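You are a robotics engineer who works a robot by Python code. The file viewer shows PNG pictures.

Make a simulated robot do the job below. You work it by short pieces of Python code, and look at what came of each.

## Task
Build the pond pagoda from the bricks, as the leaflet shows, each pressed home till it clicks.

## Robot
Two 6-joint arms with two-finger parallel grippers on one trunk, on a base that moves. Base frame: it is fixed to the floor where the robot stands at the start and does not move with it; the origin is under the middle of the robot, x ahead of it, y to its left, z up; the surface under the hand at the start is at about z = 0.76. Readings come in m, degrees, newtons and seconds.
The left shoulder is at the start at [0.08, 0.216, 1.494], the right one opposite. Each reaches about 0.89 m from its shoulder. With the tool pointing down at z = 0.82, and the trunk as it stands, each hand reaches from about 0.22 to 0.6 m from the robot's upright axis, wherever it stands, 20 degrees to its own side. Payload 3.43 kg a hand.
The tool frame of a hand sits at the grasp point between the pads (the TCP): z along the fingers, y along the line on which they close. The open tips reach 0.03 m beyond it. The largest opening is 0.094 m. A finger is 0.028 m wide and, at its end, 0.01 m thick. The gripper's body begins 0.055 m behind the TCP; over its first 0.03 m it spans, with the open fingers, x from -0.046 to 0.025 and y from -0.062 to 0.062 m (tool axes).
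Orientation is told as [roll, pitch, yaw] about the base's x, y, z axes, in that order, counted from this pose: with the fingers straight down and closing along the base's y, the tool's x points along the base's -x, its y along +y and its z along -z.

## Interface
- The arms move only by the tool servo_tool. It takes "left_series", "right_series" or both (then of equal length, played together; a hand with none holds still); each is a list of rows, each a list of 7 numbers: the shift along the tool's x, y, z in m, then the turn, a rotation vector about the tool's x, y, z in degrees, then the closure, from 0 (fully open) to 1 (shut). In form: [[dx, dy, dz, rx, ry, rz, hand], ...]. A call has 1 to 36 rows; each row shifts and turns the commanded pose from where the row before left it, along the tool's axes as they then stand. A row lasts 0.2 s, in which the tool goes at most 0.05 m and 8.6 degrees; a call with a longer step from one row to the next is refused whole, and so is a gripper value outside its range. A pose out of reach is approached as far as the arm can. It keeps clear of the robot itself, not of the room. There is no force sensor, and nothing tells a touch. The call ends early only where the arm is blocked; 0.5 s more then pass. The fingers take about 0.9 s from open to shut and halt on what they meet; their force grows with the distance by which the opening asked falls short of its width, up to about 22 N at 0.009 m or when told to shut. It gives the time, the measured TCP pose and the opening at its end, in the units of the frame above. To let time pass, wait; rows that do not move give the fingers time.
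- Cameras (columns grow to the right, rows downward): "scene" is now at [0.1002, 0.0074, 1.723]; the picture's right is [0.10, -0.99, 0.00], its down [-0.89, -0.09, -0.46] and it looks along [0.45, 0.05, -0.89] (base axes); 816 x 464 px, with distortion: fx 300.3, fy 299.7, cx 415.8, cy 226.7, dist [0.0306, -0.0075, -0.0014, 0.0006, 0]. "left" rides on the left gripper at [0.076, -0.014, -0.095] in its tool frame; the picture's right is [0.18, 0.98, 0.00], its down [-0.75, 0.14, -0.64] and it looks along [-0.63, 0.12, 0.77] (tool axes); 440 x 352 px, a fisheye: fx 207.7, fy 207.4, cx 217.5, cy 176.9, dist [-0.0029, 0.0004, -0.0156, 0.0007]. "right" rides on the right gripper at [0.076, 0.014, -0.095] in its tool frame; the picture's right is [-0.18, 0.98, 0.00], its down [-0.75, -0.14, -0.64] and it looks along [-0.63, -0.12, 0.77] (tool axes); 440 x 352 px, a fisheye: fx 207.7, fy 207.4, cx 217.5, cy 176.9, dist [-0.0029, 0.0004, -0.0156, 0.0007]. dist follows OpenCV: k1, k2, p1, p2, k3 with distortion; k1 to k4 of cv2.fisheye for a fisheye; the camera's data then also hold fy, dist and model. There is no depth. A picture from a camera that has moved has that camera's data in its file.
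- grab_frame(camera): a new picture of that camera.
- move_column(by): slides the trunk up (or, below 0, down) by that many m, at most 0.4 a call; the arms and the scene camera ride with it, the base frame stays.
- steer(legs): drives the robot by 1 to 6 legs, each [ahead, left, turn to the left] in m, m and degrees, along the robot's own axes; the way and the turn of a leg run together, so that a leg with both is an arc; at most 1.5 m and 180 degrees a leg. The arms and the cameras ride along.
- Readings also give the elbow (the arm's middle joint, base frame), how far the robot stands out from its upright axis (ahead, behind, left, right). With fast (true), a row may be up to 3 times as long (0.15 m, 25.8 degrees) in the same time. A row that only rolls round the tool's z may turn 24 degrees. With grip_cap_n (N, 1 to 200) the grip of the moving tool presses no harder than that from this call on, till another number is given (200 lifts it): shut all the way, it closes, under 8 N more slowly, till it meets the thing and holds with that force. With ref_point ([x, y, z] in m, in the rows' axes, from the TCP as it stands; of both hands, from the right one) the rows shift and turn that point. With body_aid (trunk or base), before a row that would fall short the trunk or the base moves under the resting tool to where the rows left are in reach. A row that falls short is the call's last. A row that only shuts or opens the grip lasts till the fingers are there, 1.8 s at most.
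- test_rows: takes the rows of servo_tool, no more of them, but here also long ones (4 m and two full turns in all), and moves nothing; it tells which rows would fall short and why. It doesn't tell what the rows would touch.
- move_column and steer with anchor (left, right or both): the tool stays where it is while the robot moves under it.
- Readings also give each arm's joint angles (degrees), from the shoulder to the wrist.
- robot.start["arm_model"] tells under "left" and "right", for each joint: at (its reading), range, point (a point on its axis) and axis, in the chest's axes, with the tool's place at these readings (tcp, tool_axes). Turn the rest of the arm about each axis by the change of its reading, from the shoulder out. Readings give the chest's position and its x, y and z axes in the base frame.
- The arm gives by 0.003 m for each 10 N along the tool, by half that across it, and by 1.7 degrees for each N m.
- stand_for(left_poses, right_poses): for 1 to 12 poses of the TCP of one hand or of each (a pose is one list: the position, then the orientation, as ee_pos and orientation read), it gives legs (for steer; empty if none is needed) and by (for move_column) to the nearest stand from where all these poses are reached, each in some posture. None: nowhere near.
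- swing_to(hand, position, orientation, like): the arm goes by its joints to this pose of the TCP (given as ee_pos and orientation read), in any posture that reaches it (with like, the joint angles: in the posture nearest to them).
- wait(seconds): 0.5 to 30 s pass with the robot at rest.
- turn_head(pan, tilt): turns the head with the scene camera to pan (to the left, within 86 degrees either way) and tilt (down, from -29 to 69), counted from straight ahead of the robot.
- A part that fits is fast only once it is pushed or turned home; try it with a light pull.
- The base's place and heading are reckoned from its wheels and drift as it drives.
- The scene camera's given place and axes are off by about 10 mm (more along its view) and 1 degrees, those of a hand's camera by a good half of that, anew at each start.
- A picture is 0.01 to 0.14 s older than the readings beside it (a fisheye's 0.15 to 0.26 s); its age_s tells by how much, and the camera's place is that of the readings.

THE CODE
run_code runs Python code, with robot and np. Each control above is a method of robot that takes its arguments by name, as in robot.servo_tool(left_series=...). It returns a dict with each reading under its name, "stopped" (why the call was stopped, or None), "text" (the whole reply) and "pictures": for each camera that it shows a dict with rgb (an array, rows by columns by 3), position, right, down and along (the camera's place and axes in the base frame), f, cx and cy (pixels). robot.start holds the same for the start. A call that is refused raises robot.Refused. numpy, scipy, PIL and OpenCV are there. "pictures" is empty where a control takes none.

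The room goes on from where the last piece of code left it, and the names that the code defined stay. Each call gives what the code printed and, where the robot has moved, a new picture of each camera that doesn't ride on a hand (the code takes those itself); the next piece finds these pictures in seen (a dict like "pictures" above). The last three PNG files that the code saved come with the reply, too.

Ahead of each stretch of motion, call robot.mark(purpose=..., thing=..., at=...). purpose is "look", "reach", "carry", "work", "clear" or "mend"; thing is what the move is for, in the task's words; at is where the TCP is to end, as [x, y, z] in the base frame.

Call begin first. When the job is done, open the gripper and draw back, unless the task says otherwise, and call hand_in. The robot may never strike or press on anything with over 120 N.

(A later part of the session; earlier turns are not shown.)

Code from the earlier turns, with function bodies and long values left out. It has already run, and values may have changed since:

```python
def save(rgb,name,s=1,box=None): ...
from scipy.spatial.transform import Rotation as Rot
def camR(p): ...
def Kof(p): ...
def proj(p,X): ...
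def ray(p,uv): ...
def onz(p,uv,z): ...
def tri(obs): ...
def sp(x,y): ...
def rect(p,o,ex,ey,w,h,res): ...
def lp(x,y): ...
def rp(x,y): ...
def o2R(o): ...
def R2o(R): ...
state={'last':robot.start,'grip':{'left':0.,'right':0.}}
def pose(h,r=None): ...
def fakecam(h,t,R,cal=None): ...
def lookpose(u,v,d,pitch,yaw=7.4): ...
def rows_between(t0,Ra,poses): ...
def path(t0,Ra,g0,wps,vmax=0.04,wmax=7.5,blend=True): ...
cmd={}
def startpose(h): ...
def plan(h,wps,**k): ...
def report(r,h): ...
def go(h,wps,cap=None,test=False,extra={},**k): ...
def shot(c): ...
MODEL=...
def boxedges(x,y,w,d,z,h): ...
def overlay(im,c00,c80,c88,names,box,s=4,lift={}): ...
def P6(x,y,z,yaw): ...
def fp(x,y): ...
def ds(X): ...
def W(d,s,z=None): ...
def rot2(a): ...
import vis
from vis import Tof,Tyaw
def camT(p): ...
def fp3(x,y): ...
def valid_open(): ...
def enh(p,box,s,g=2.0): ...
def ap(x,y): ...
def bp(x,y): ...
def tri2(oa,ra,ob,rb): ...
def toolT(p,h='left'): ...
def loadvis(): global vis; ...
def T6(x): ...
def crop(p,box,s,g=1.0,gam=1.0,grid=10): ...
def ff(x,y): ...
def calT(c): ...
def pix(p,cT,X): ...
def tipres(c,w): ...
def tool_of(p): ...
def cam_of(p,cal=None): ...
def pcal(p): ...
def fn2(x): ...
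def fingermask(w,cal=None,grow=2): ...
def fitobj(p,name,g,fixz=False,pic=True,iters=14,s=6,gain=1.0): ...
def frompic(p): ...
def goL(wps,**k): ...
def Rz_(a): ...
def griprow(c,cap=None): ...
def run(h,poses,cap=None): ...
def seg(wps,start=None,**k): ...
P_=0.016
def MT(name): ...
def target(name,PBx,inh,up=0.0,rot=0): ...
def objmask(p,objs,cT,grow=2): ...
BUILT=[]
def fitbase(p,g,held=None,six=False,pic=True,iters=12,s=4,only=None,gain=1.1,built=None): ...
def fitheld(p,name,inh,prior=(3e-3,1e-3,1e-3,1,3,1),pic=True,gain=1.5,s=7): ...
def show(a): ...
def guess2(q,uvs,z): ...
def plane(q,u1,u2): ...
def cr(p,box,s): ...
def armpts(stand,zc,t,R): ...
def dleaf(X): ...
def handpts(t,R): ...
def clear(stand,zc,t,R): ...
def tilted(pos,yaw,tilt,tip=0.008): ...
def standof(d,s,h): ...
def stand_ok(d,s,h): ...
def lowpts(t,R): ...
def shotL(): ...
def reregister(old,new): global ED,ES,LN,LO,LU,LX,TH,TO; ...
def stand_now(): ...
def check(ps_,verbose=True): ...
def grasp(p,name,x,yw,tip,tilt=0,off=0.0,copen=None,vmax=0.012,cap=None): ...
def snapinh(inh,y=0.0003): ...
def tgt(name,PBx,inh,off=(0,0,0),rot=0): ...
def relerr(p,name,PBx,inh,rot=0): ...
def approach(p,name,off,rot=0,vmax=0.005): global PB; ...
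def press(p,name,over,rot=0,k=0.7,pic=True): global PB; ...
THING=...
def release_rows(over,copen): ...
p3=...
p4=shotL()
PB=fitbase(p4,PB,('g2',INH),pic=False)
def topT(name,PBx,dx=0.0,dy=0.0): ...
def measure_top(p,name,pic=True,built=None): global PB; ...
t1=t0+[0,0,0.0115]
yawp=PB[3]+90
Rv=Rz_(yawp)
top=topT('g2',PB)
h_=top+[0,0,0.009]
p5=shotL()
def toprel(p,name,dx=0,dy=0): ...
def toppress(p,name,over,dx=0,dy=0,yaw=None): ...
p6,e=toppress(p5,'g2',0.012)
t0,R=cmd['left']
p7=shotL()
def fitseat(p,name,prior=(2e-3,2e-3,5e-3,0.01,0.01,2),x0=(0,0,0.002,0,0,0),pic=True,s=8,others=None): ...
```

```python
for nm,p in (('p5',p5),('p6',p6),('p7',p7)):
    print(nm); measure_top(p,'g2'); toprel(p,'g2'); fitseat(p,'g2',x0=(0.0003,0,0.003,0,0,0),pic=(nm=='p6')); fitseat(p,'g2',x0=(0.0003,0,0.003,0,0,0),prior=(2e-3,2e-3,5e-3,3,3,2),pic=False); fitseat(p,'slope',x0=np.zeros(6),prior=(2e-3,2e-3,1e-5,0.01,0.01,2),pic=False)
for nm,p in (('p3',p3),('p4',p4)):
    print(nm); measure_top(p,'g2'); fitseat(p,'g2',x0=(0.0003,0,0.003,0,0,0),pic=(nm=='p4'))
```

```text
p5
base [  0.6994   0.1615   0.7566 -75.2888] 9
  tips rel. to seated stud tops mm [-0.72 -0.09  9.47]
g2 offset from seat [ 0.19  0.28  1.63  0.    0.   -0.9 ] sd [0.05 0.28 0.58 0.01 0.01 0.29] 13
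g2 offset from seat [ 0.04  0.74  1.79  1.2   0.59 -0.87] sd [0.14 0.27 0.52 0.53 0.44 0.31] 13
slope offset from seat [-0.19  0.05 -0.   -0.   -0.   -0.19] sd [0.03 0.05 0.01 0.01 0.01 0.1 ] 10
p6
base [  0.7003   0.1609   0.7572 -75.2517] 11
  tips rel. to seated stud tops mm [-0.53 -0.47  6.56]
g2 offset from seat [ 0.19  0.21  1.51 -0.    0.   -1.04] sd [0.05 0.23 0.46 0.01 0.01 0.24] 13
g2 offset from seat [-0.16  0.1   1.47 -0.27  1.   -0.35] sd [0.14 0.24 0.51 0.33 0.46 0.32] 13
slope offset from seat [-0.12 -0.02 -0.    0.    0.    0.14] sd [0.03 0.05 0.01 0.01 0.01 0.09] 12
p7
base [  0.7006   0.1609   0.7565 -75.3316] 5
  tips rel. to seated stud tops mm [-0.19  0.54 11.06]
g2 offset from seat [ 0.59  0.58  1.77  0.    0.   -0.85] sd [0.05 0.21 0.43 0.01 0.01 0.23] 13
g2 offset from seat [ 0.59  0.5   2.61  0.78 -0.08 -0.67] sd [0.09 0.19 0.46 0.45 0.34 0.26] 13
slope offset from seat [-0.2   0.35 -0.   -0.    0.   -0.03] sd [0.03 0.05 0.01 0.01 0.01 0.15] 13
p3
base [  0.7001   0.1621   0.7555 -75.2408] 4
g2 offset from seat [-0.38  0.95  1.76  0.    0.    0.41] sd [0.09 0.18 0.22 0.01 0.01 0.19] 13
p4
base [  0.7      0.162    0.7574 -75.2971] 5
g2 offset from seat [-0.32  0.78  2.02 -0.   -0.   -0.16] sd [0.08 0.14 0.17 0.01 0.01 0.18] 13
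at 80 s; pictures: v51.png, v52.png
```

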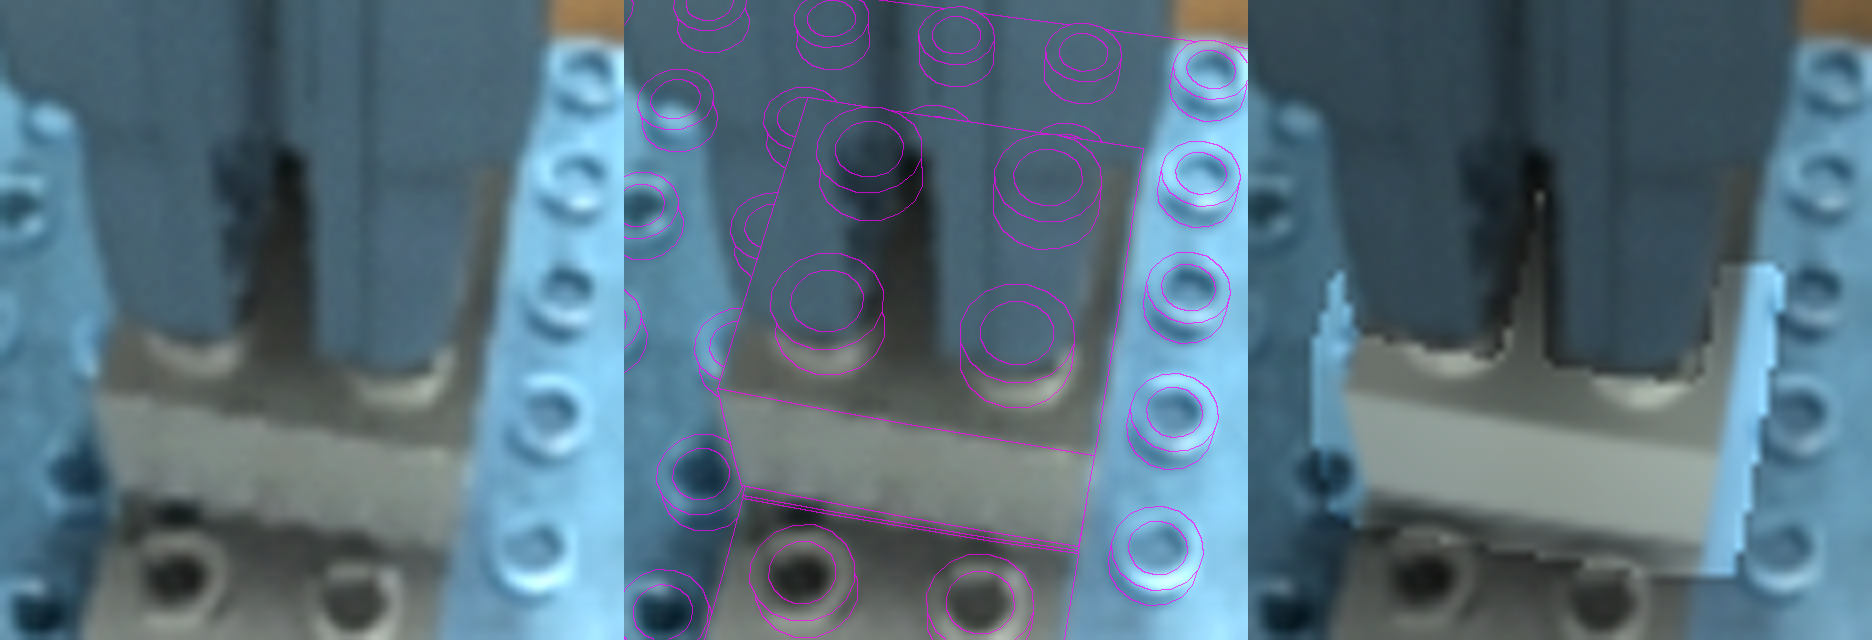

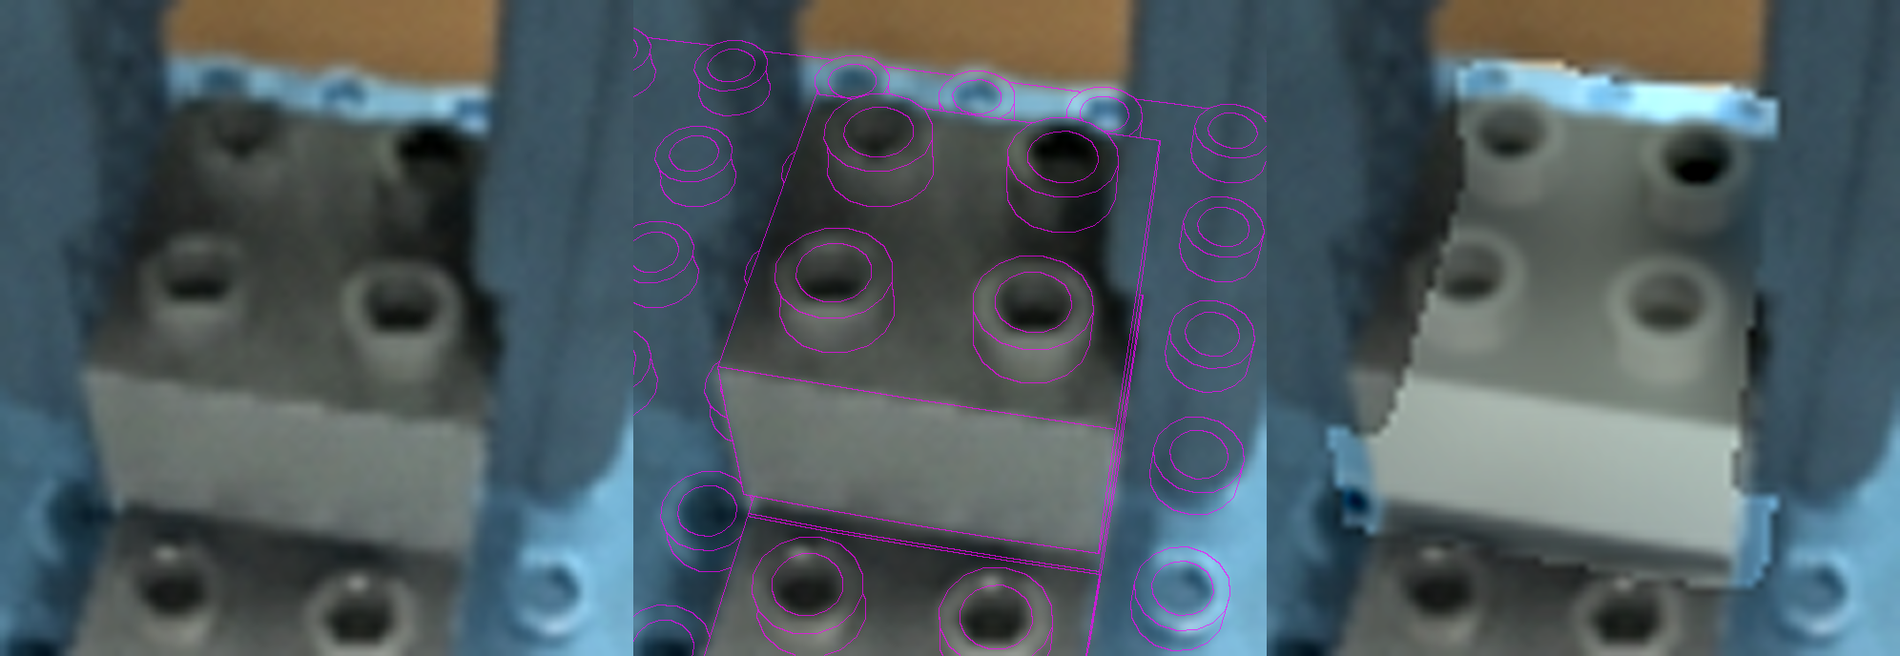

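```python
SH=0.0044
measure_top(p7,'g2'); frompic(p7); t0,R=cmd['left']; Rv=Rz_(PB[3]+90)
c=(Tyaw(*PB)@np.array([0.0001,-0.0006,0.0256+SH+0.0105+0.03,1]))[:3]
robot.mark(purpose='mend',thing=THING['g2'],at=[float(v) for v in c])
run('left',[(t0,Rv,0.5),(np.r_[c[:2],t0[2]-0.007],Rv,0.5),(c+[0,0,0.004],Rv,0.5),(c,Rv,0.5),(c,Rv,0.5),(c,Rv,1.0)])
p8=shotL(); measure_top(p8,'g2')
x=fitseat(p8,'g2',x0=(0,-0.0006,SH,0,0,0),prior=(2e-3,2e-3,1e-6,0.01,0.01,2))
xf=fitseat(p8,'g2',x0=x,prior=(2e-3,2e-3,5e-3,0.01,0.01,2),pic=False)
```

```text
base [  0.7006   0.1609   0.7565 -75.3322] 6
left [0.6988 0.1609 0.8262] [-0.1, -0.1, 14.6] w 0.0326 J [84.3, 3.0, 0.0, 80.5, 0.0, -83.5, -26.9] chest [0.2167, -0.1857, 1.4647] stopped None t 81.6
  err mm [-1.2211  0.2475 -0.8201] deg [-0.0715 -0.122  -0.0679]
base [  0.6999   0.1632   0.7565 -75.3673] 9
g2 offset from seat [ 0.69  0.07  4.4   0.    0.   -4.42] sd [0.07 0.05 0.   0.01 0.01 0.24] 13
g2 offset from seat [ 0.59  2.53  0.17 -0.    0.   -4.42] sd [0.07 0.16 0.25 0.01 0.01 0.24] 13
at 82 s; pictures: scene, v53.png
```

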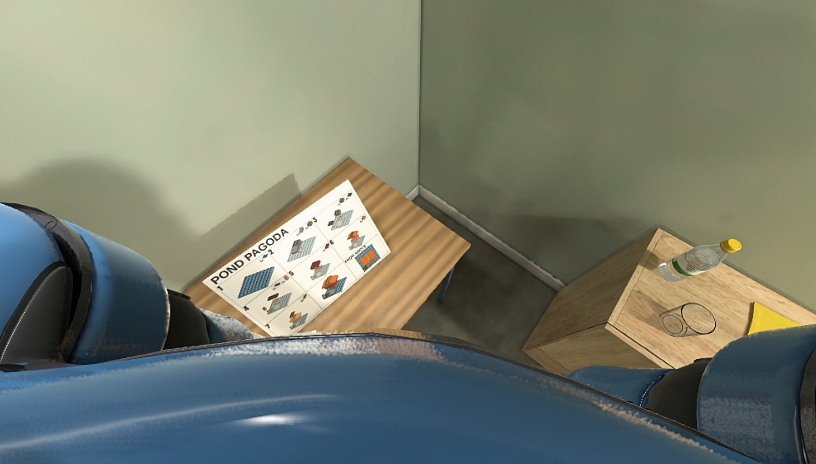

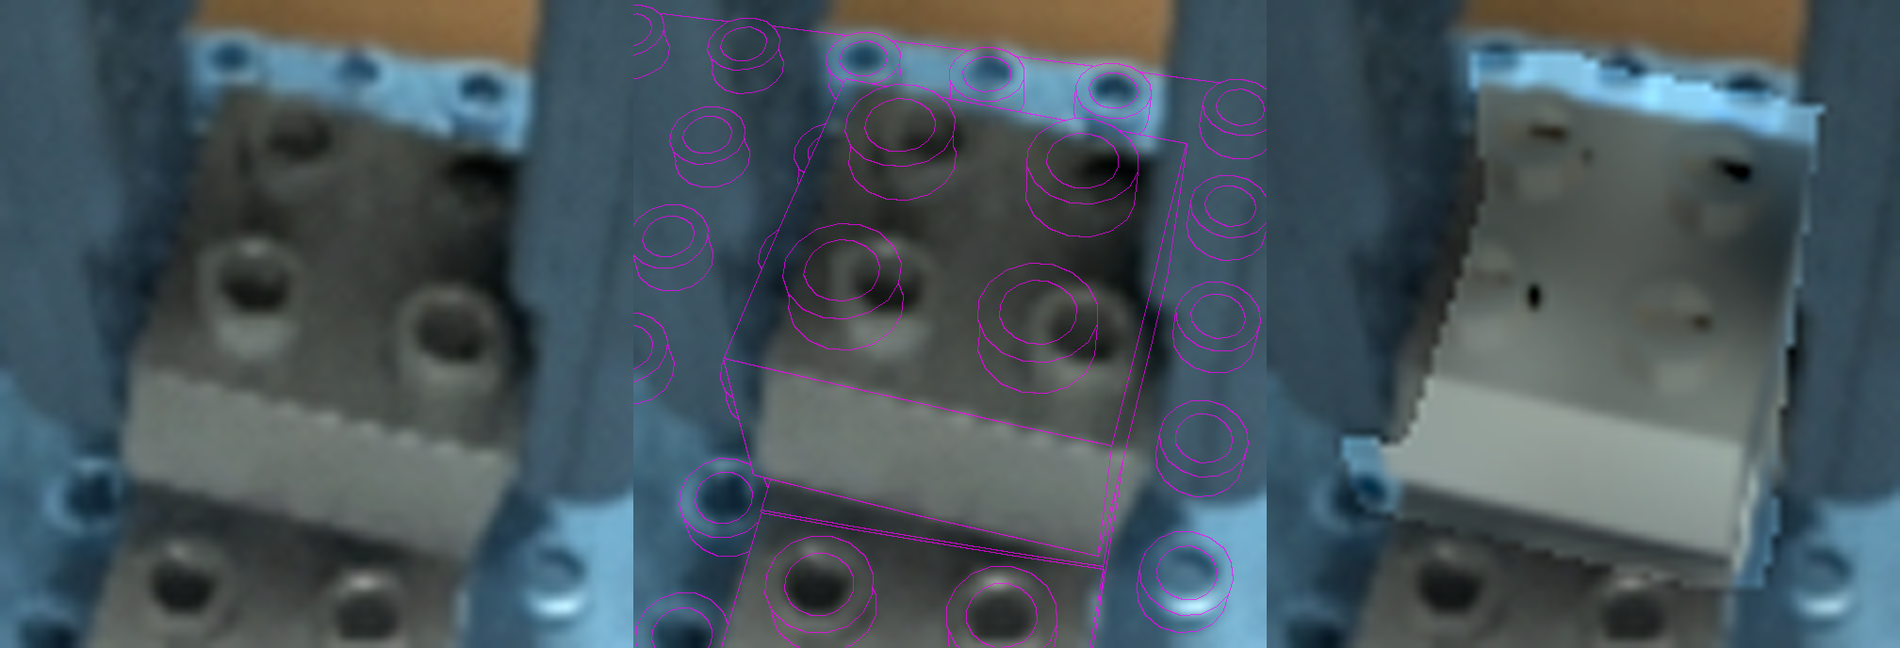

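```python
x=fitseat(p8,'g2',x0=(0.0005,0.0005,SH,0,8,-2),prior=(3e-3,3e-3,3e-3,5,10,5))
x=fitseat(p8,'g2',x0=x,prior=(3e-3,3e-3,3e-3,5,10,5))
show(crop(p8,(130,120,320,290),7,1.5,0.9))
```

```text
g2 offset from seat [-0.31  1.75  1.28 -0.14  9.85  0.21] sd [0.13 0.13 0.19 0.22 0.42 0.25] 13
g2 offset from seat [-0.29  1.78  1.27 -0.04  9.73  0.12] sd [0.13 0.14 0.2  0.24 0.42 0.26] 13
at 82 s; pictures: v54.png, v55.png, v56.png
```

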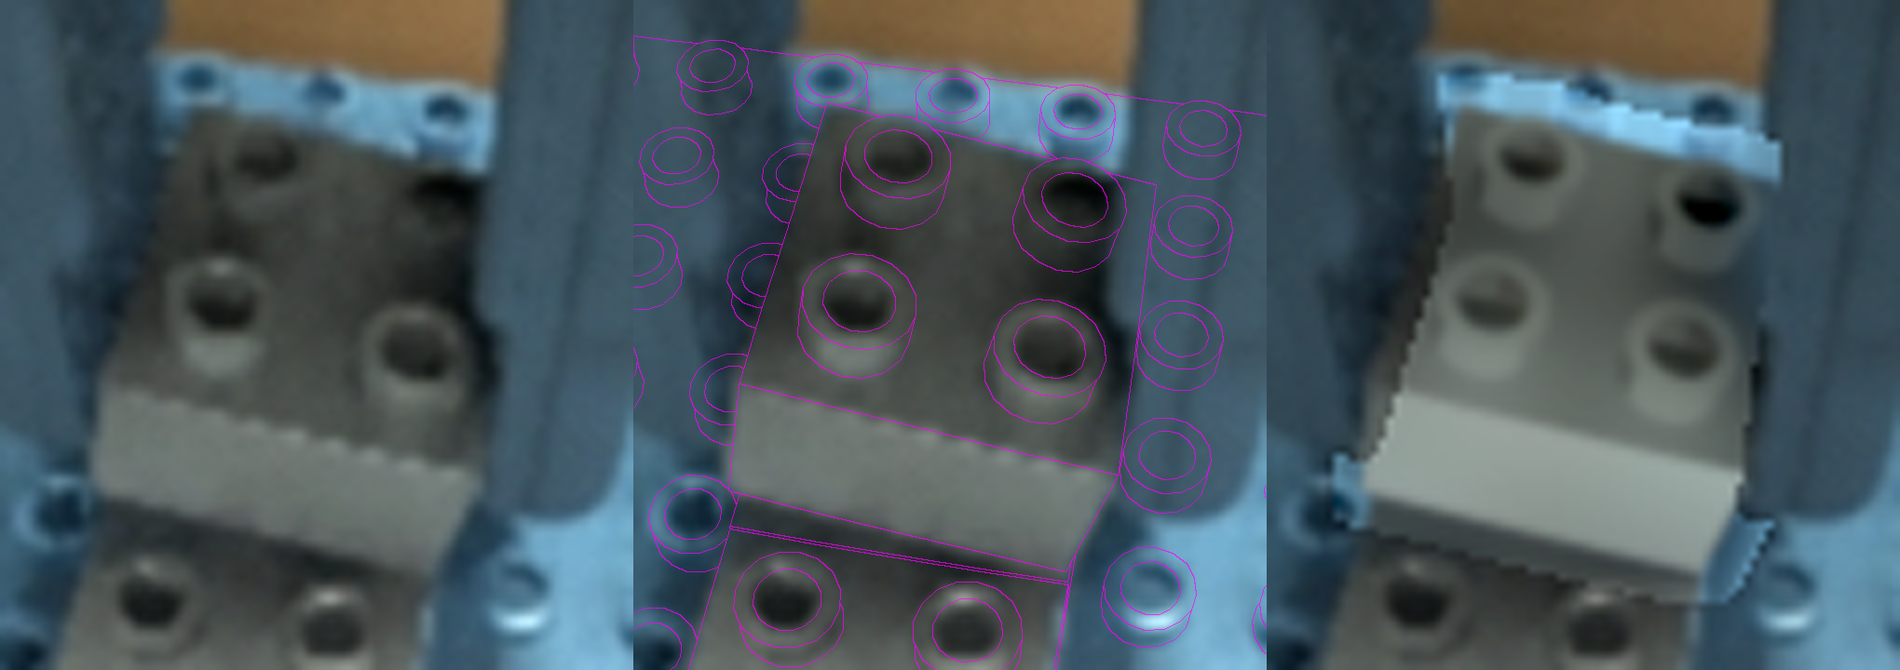

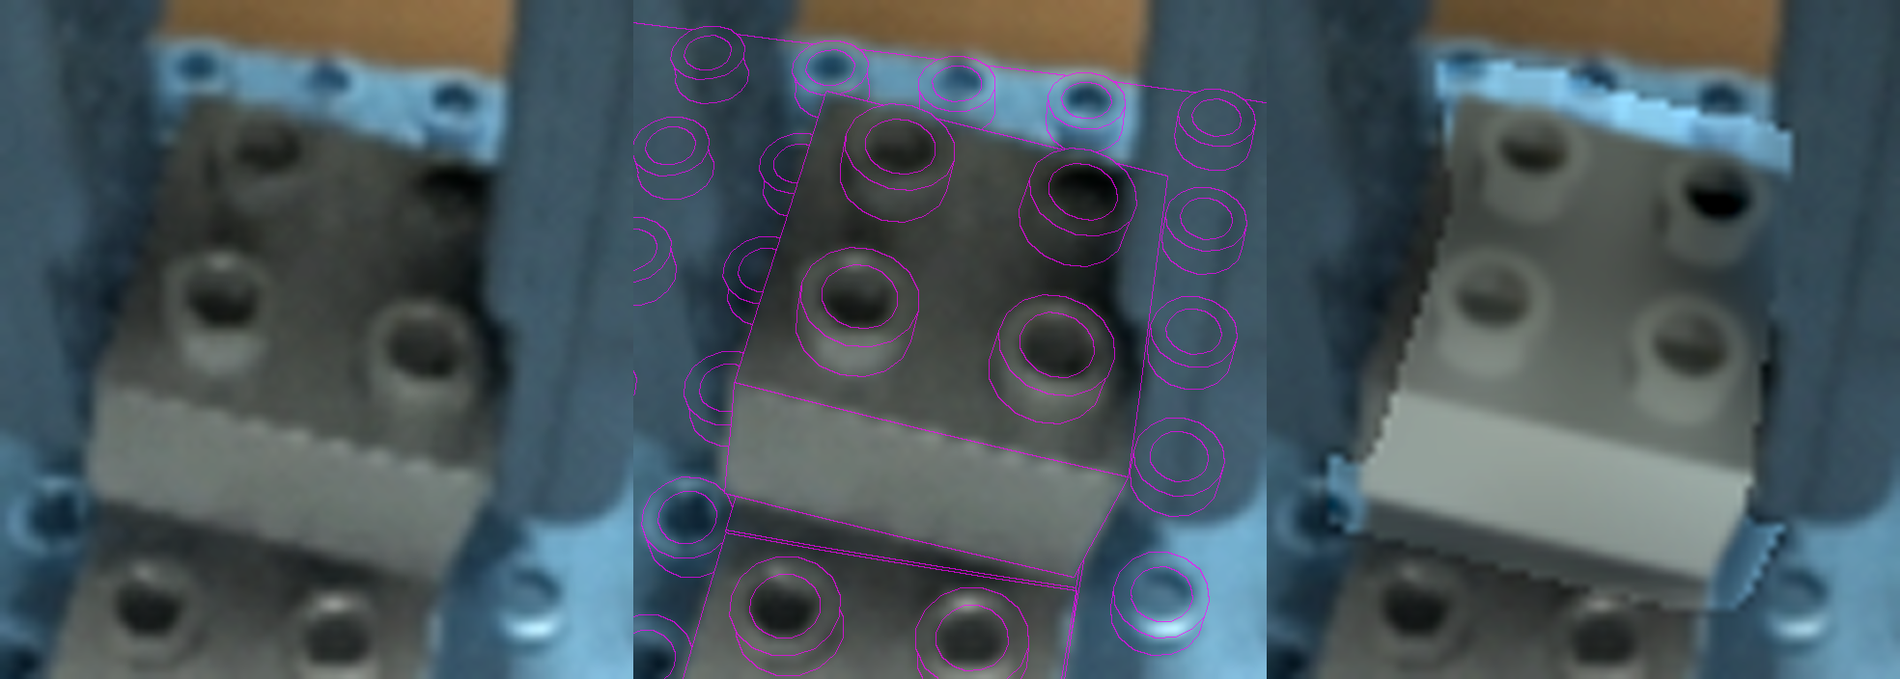

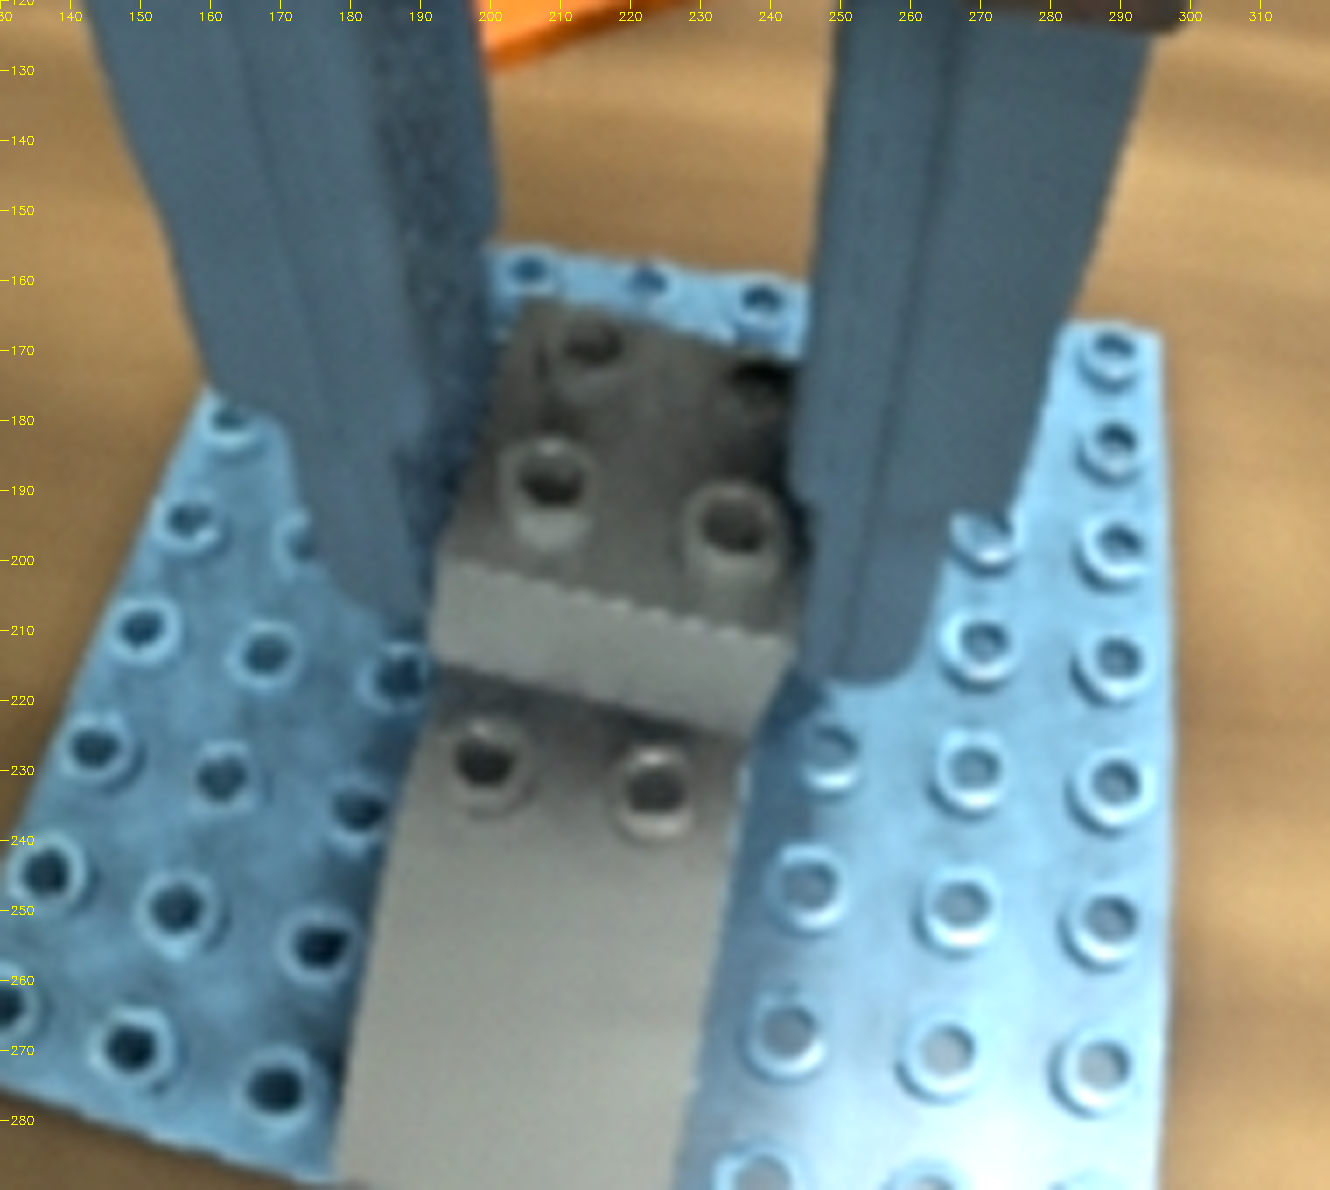

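```python
robot.mark(purpose='mend',thing=THING['g2'],at=state['last']['left_ee_pos'])
griprow(0.5); p9=shotL(); measure_top(p9,'g2')
show(crop(p9,(130,120,320,290),7,1.5,0.9))
for r0 in (0,9):
    x=fitseat(p9,'g2',x0=(0,0.0008,0.003,0,r0,0),prior=(3e-3,3e-3,3e-3,5,10,5),pic=True)
```

```text
left [0.6988 0.1608 0.8259] [-0.1, -0.1, 14.5] w 0.0473 J [84.3, 3.0, 0.0, 80.5, 0.0, -83.5, -26.9] chest [0.2169, -0.1857, 1.4647] stopped None t 82.9
base [  0.6999   0.1633   0.7566 -75.4021] 2
g2 offset from seat [-0.17  1.32  2.05  0.1   9.77 -0.21] sd [0.09 0.11 0.19 0.21 0.32 0.17] 13
g2 offset from seat [-0.2   1.04  2.3  -0.12  9.98 -0.15] sd [0.09 0.12 0.16 0.21 0.3  0.18] 13
at 83 s; pictures: scene, v57.png, v58.png, v59.png
```

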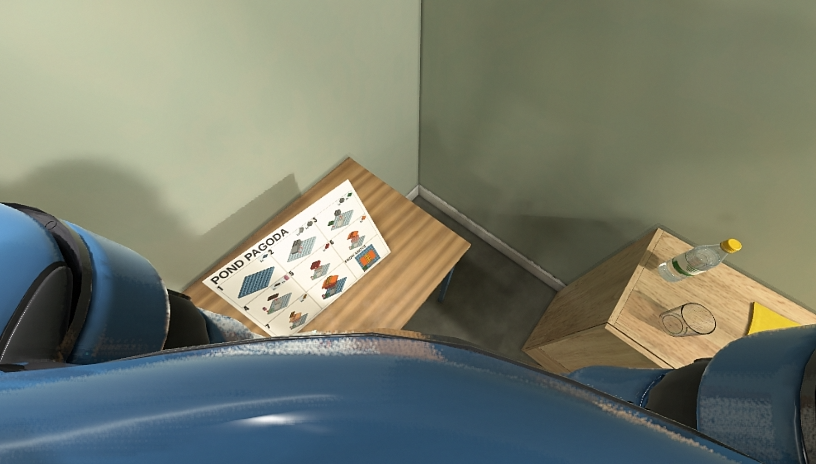

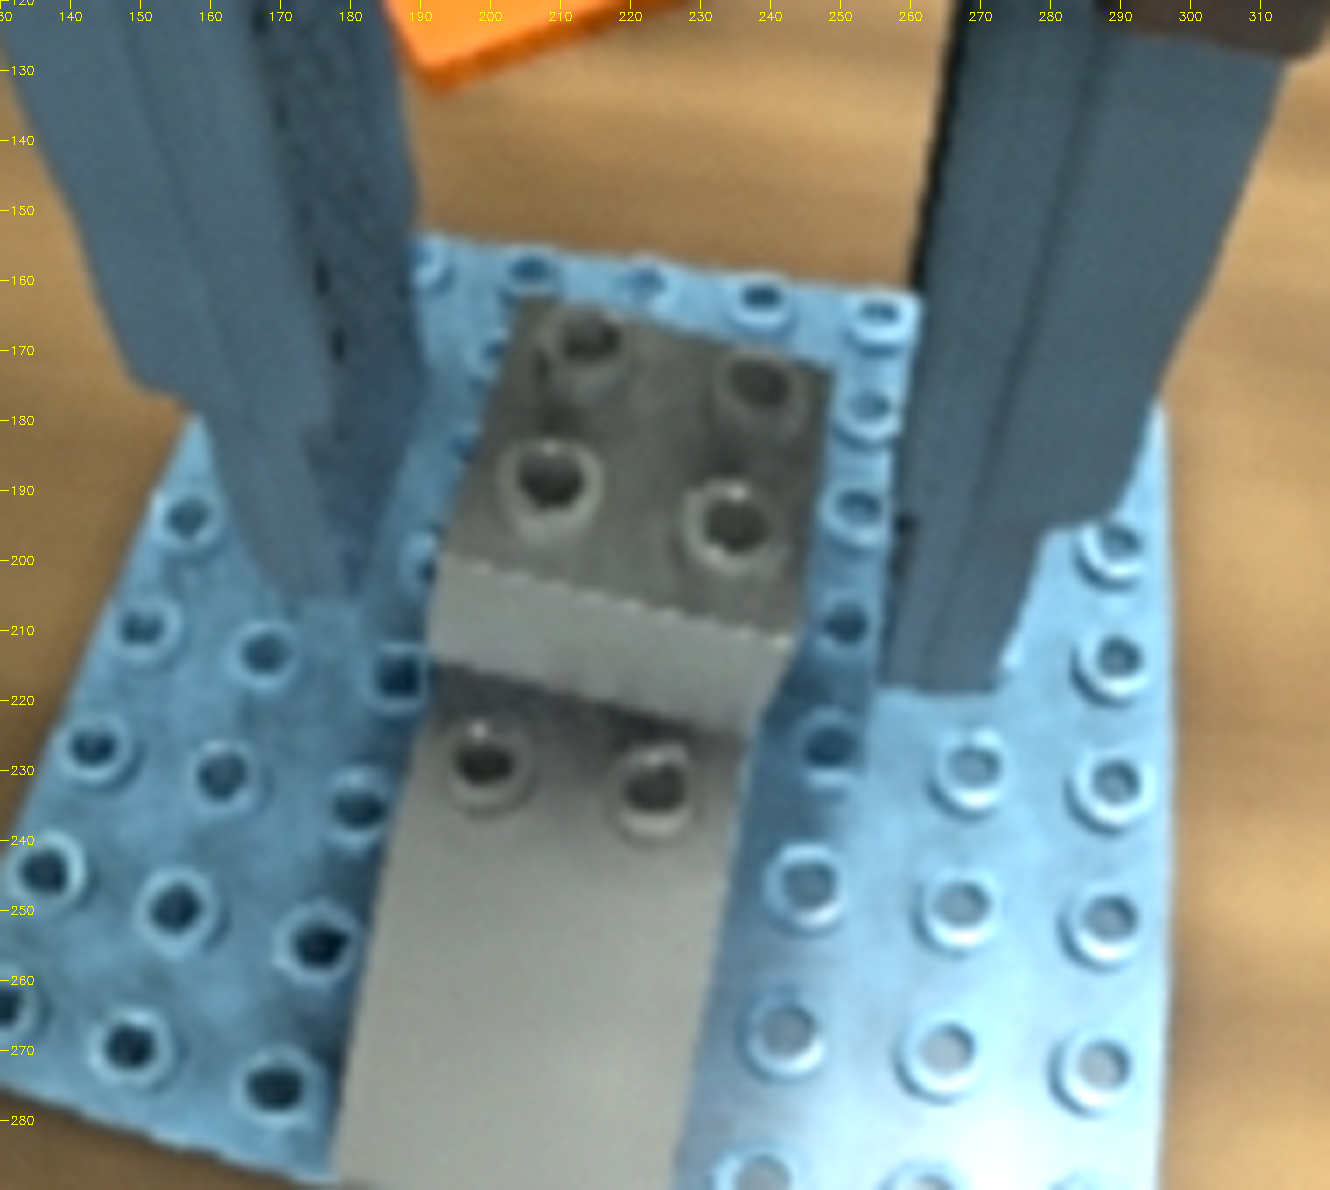

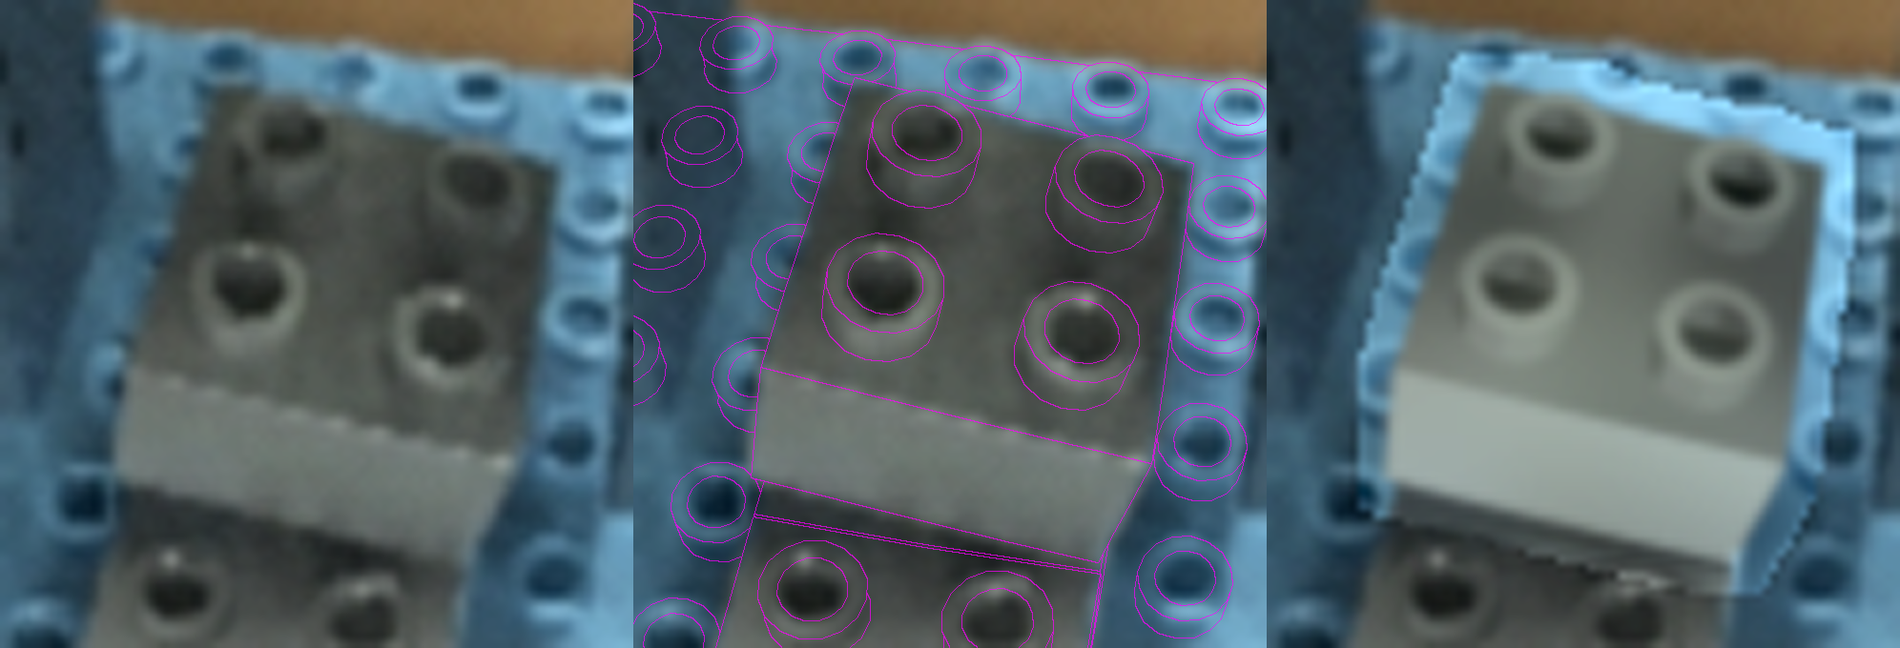

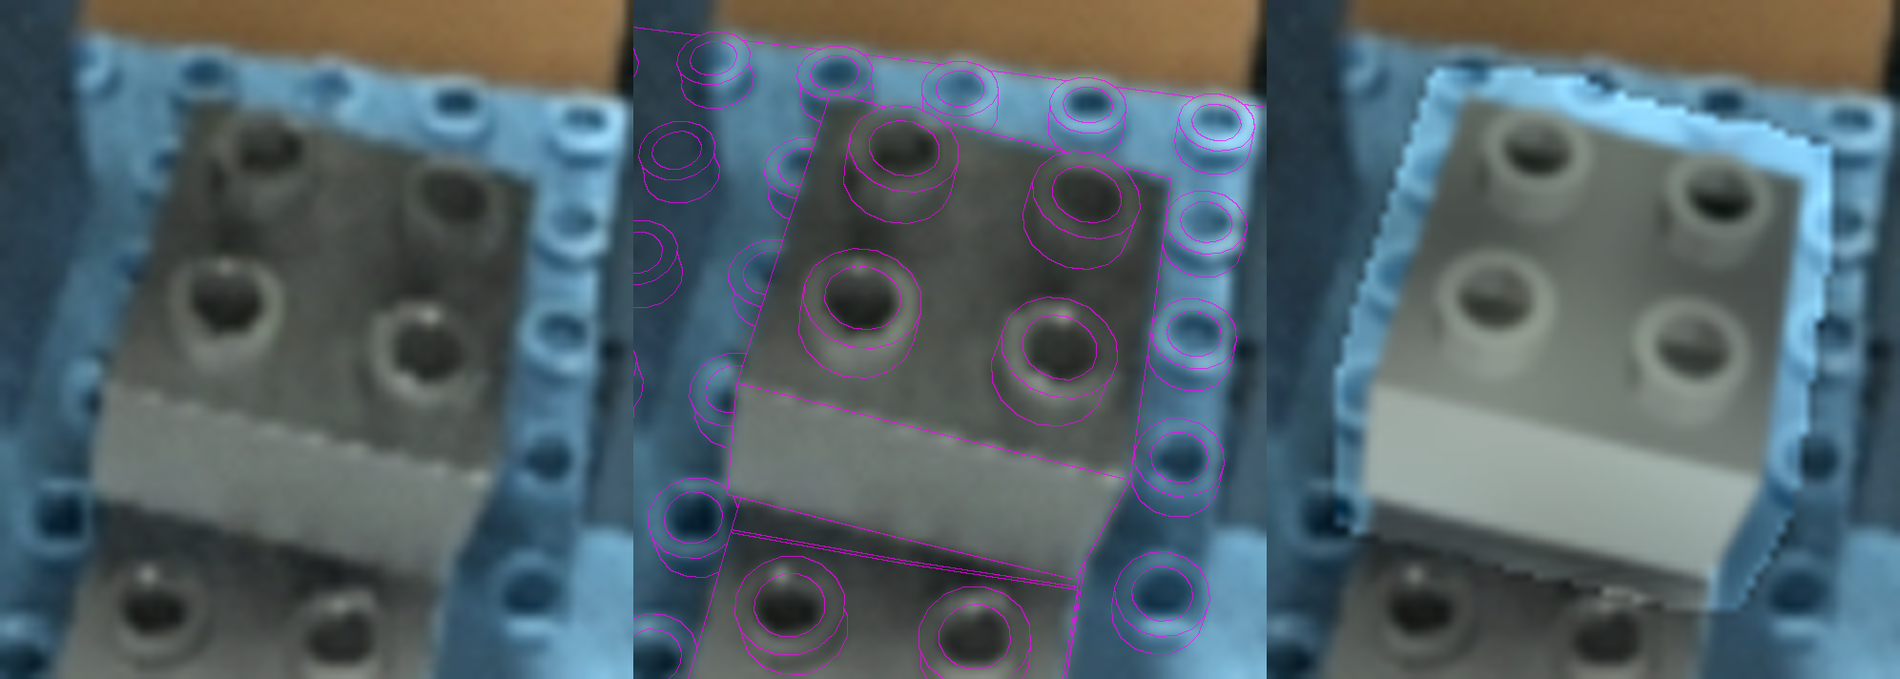

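```python
frompic(p9); t0,R=cmd['left']; Rv=Rz_(PB[3]+90); h_=topT('g2',PB,-0.001,0.0005)+[0,0,0.014]
robot.mark(purpose='mend',thing=THING['g2'],at=[float(v) for v in topT('g2',PB)])
run('left',[(t0+[0,0,0.010],Rv,0.5),(h_,Rv,0.5),(h_,Rv,0.5),(h_,Rv,0.5),(h_,Rv,0.945)])
p10=shotL(); measure_top(p10,'g2'); toprel(p10,'g2')
frompic(p10); top=topT('g2',PB,-0.001,0.0005)
run('left',[(top+[0,0,z],Rv,0.945) for z in (0.010,0.007,0.004,0.001,-0.002,-0.005)])
p11=shotL(); report(state['last'],'left'); measure_top(p11,'g2'); toprel(p11,'g2')
x=fitseat(p11,'g2',x0=(0,0.0005,0.002,0,3,0),prior=(3e-3,3e-3,3e-3,3,10,3))
```

```text
left [0.7008 0.1645 0.8515] [-0.1, -0.1, 14.6] w 0.0044 J [84.6, 3.1, 0.0, 84.7, 0.0, -87.7, -27.2] chest [0.2169, -0.1857, 1.4647] stopped None t 85.1
  err mm [0.6215 0.073  1.7381] deg [-0.0716 -0.122   0.002 ]
base [  0.6996   0.162    0.7574 -75.4177] 5
  tips rel. to seated stud tops mm [-1.67  1.38 14.  ]
left [0.6983 0.1663 0.8391] [0.0, -0.2, 14.5] w 0.0049 J [84.7, 3.6, 0.0, 81.7, -0.1, -85.2, -27.2] chest [0.2137, -0.1854, 1.4649] stopped None t 87.2
  err mm [-1.5327  3.1919  7.5278] deg [ 0.0502 -0.1936 -0.0979]
left [0.6983 0.1663 0.8391] [0.0, -0.1, 14.5] w 0.0049 J [84.7, 3.6, 0.0, 81.8, -0.1, -85.3, -27.2] chest [0.2141, -0.1853, 1.4648] stopped None t 87.7
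base [  0.7005   0.1607   0.7573 -75.4729] 7
  tips rel. to seated stud tops mm [-4.82  0.36  2.52]
g2 offset from seat [-1.1   3.47  1.65  7.46  1.24  1.69] sd [0.23 0.26 0.59 0.57 0.7  0.38] 13
at 88 s; pictures: scene, v60.png
```

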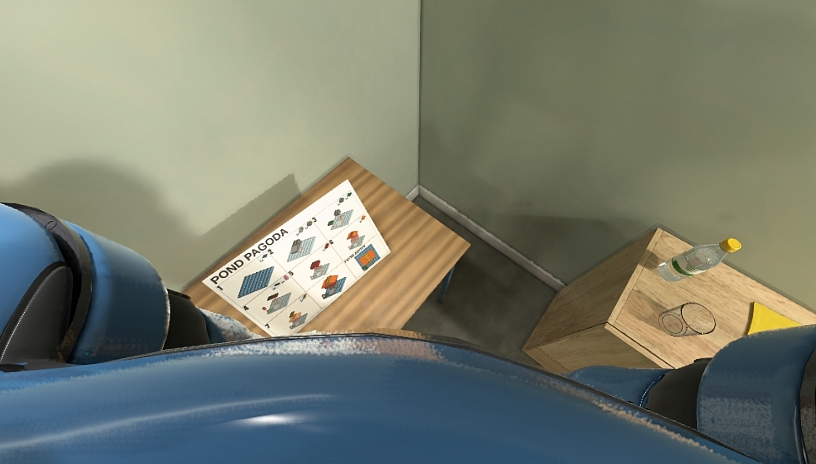

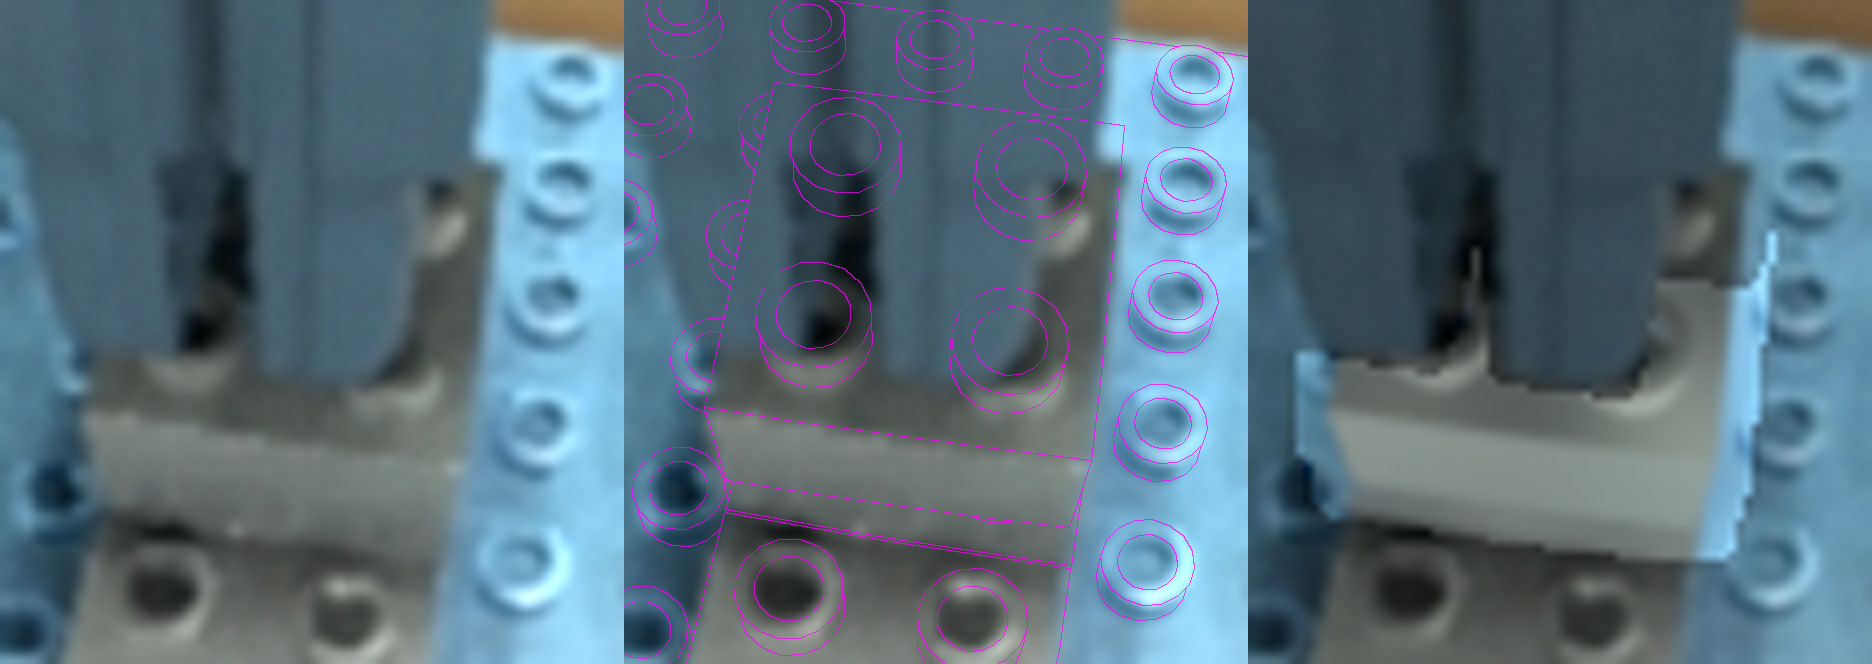

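```python
t0,R=cmd['left']
run('left',[(t0-[0,0,z],R,0.945) for z in (0.003,0.005)])
p12=shotL(); report(state['last'],'left'); measure_top(p12,'g2'); toprel(p12,'g2')
x=fitseat(p12,'g2',x0=(0,0,0,0,0,0),prior=(2e-3,2e-3,1e-5,0.01,0.01,2))
```

```text
left [0.6983 0.1662 0.8391] [0.2, -0.3, 14.6] w 0.0049 J [84.6, 3.7, 0.0, 81.6, -0.1, -85.1, -27.2] chest [0.2142, -0.188, 1.4651] stopped None t 88.2
  err mm [-1.5327  3.0919 12.5278] deg [ 0.2692 -0.2399  0.0026]
left [0.6983 0.1662 0.8391] [0.2, -0.2, 14.6] w 0.0049 J [84.7, 3.7, 0.0, 81.6, -0.1, -85.1, -27.2] chest [0.2143, -0.188, 1.4649] stopped None t 88.7
base [  0.7006   0.1608   0.7573 -75.4167] 4
  tips rel. to seated stud tops mm [-4.67  0.28  2.49]
g2 offset from seat [-0.56  0.75 -0.    0.    0.    1.21] sd [0.08 0.08 0.01 0.01 0.01 0.45] 13
at 89 s; pictures: scene, v61.png
```

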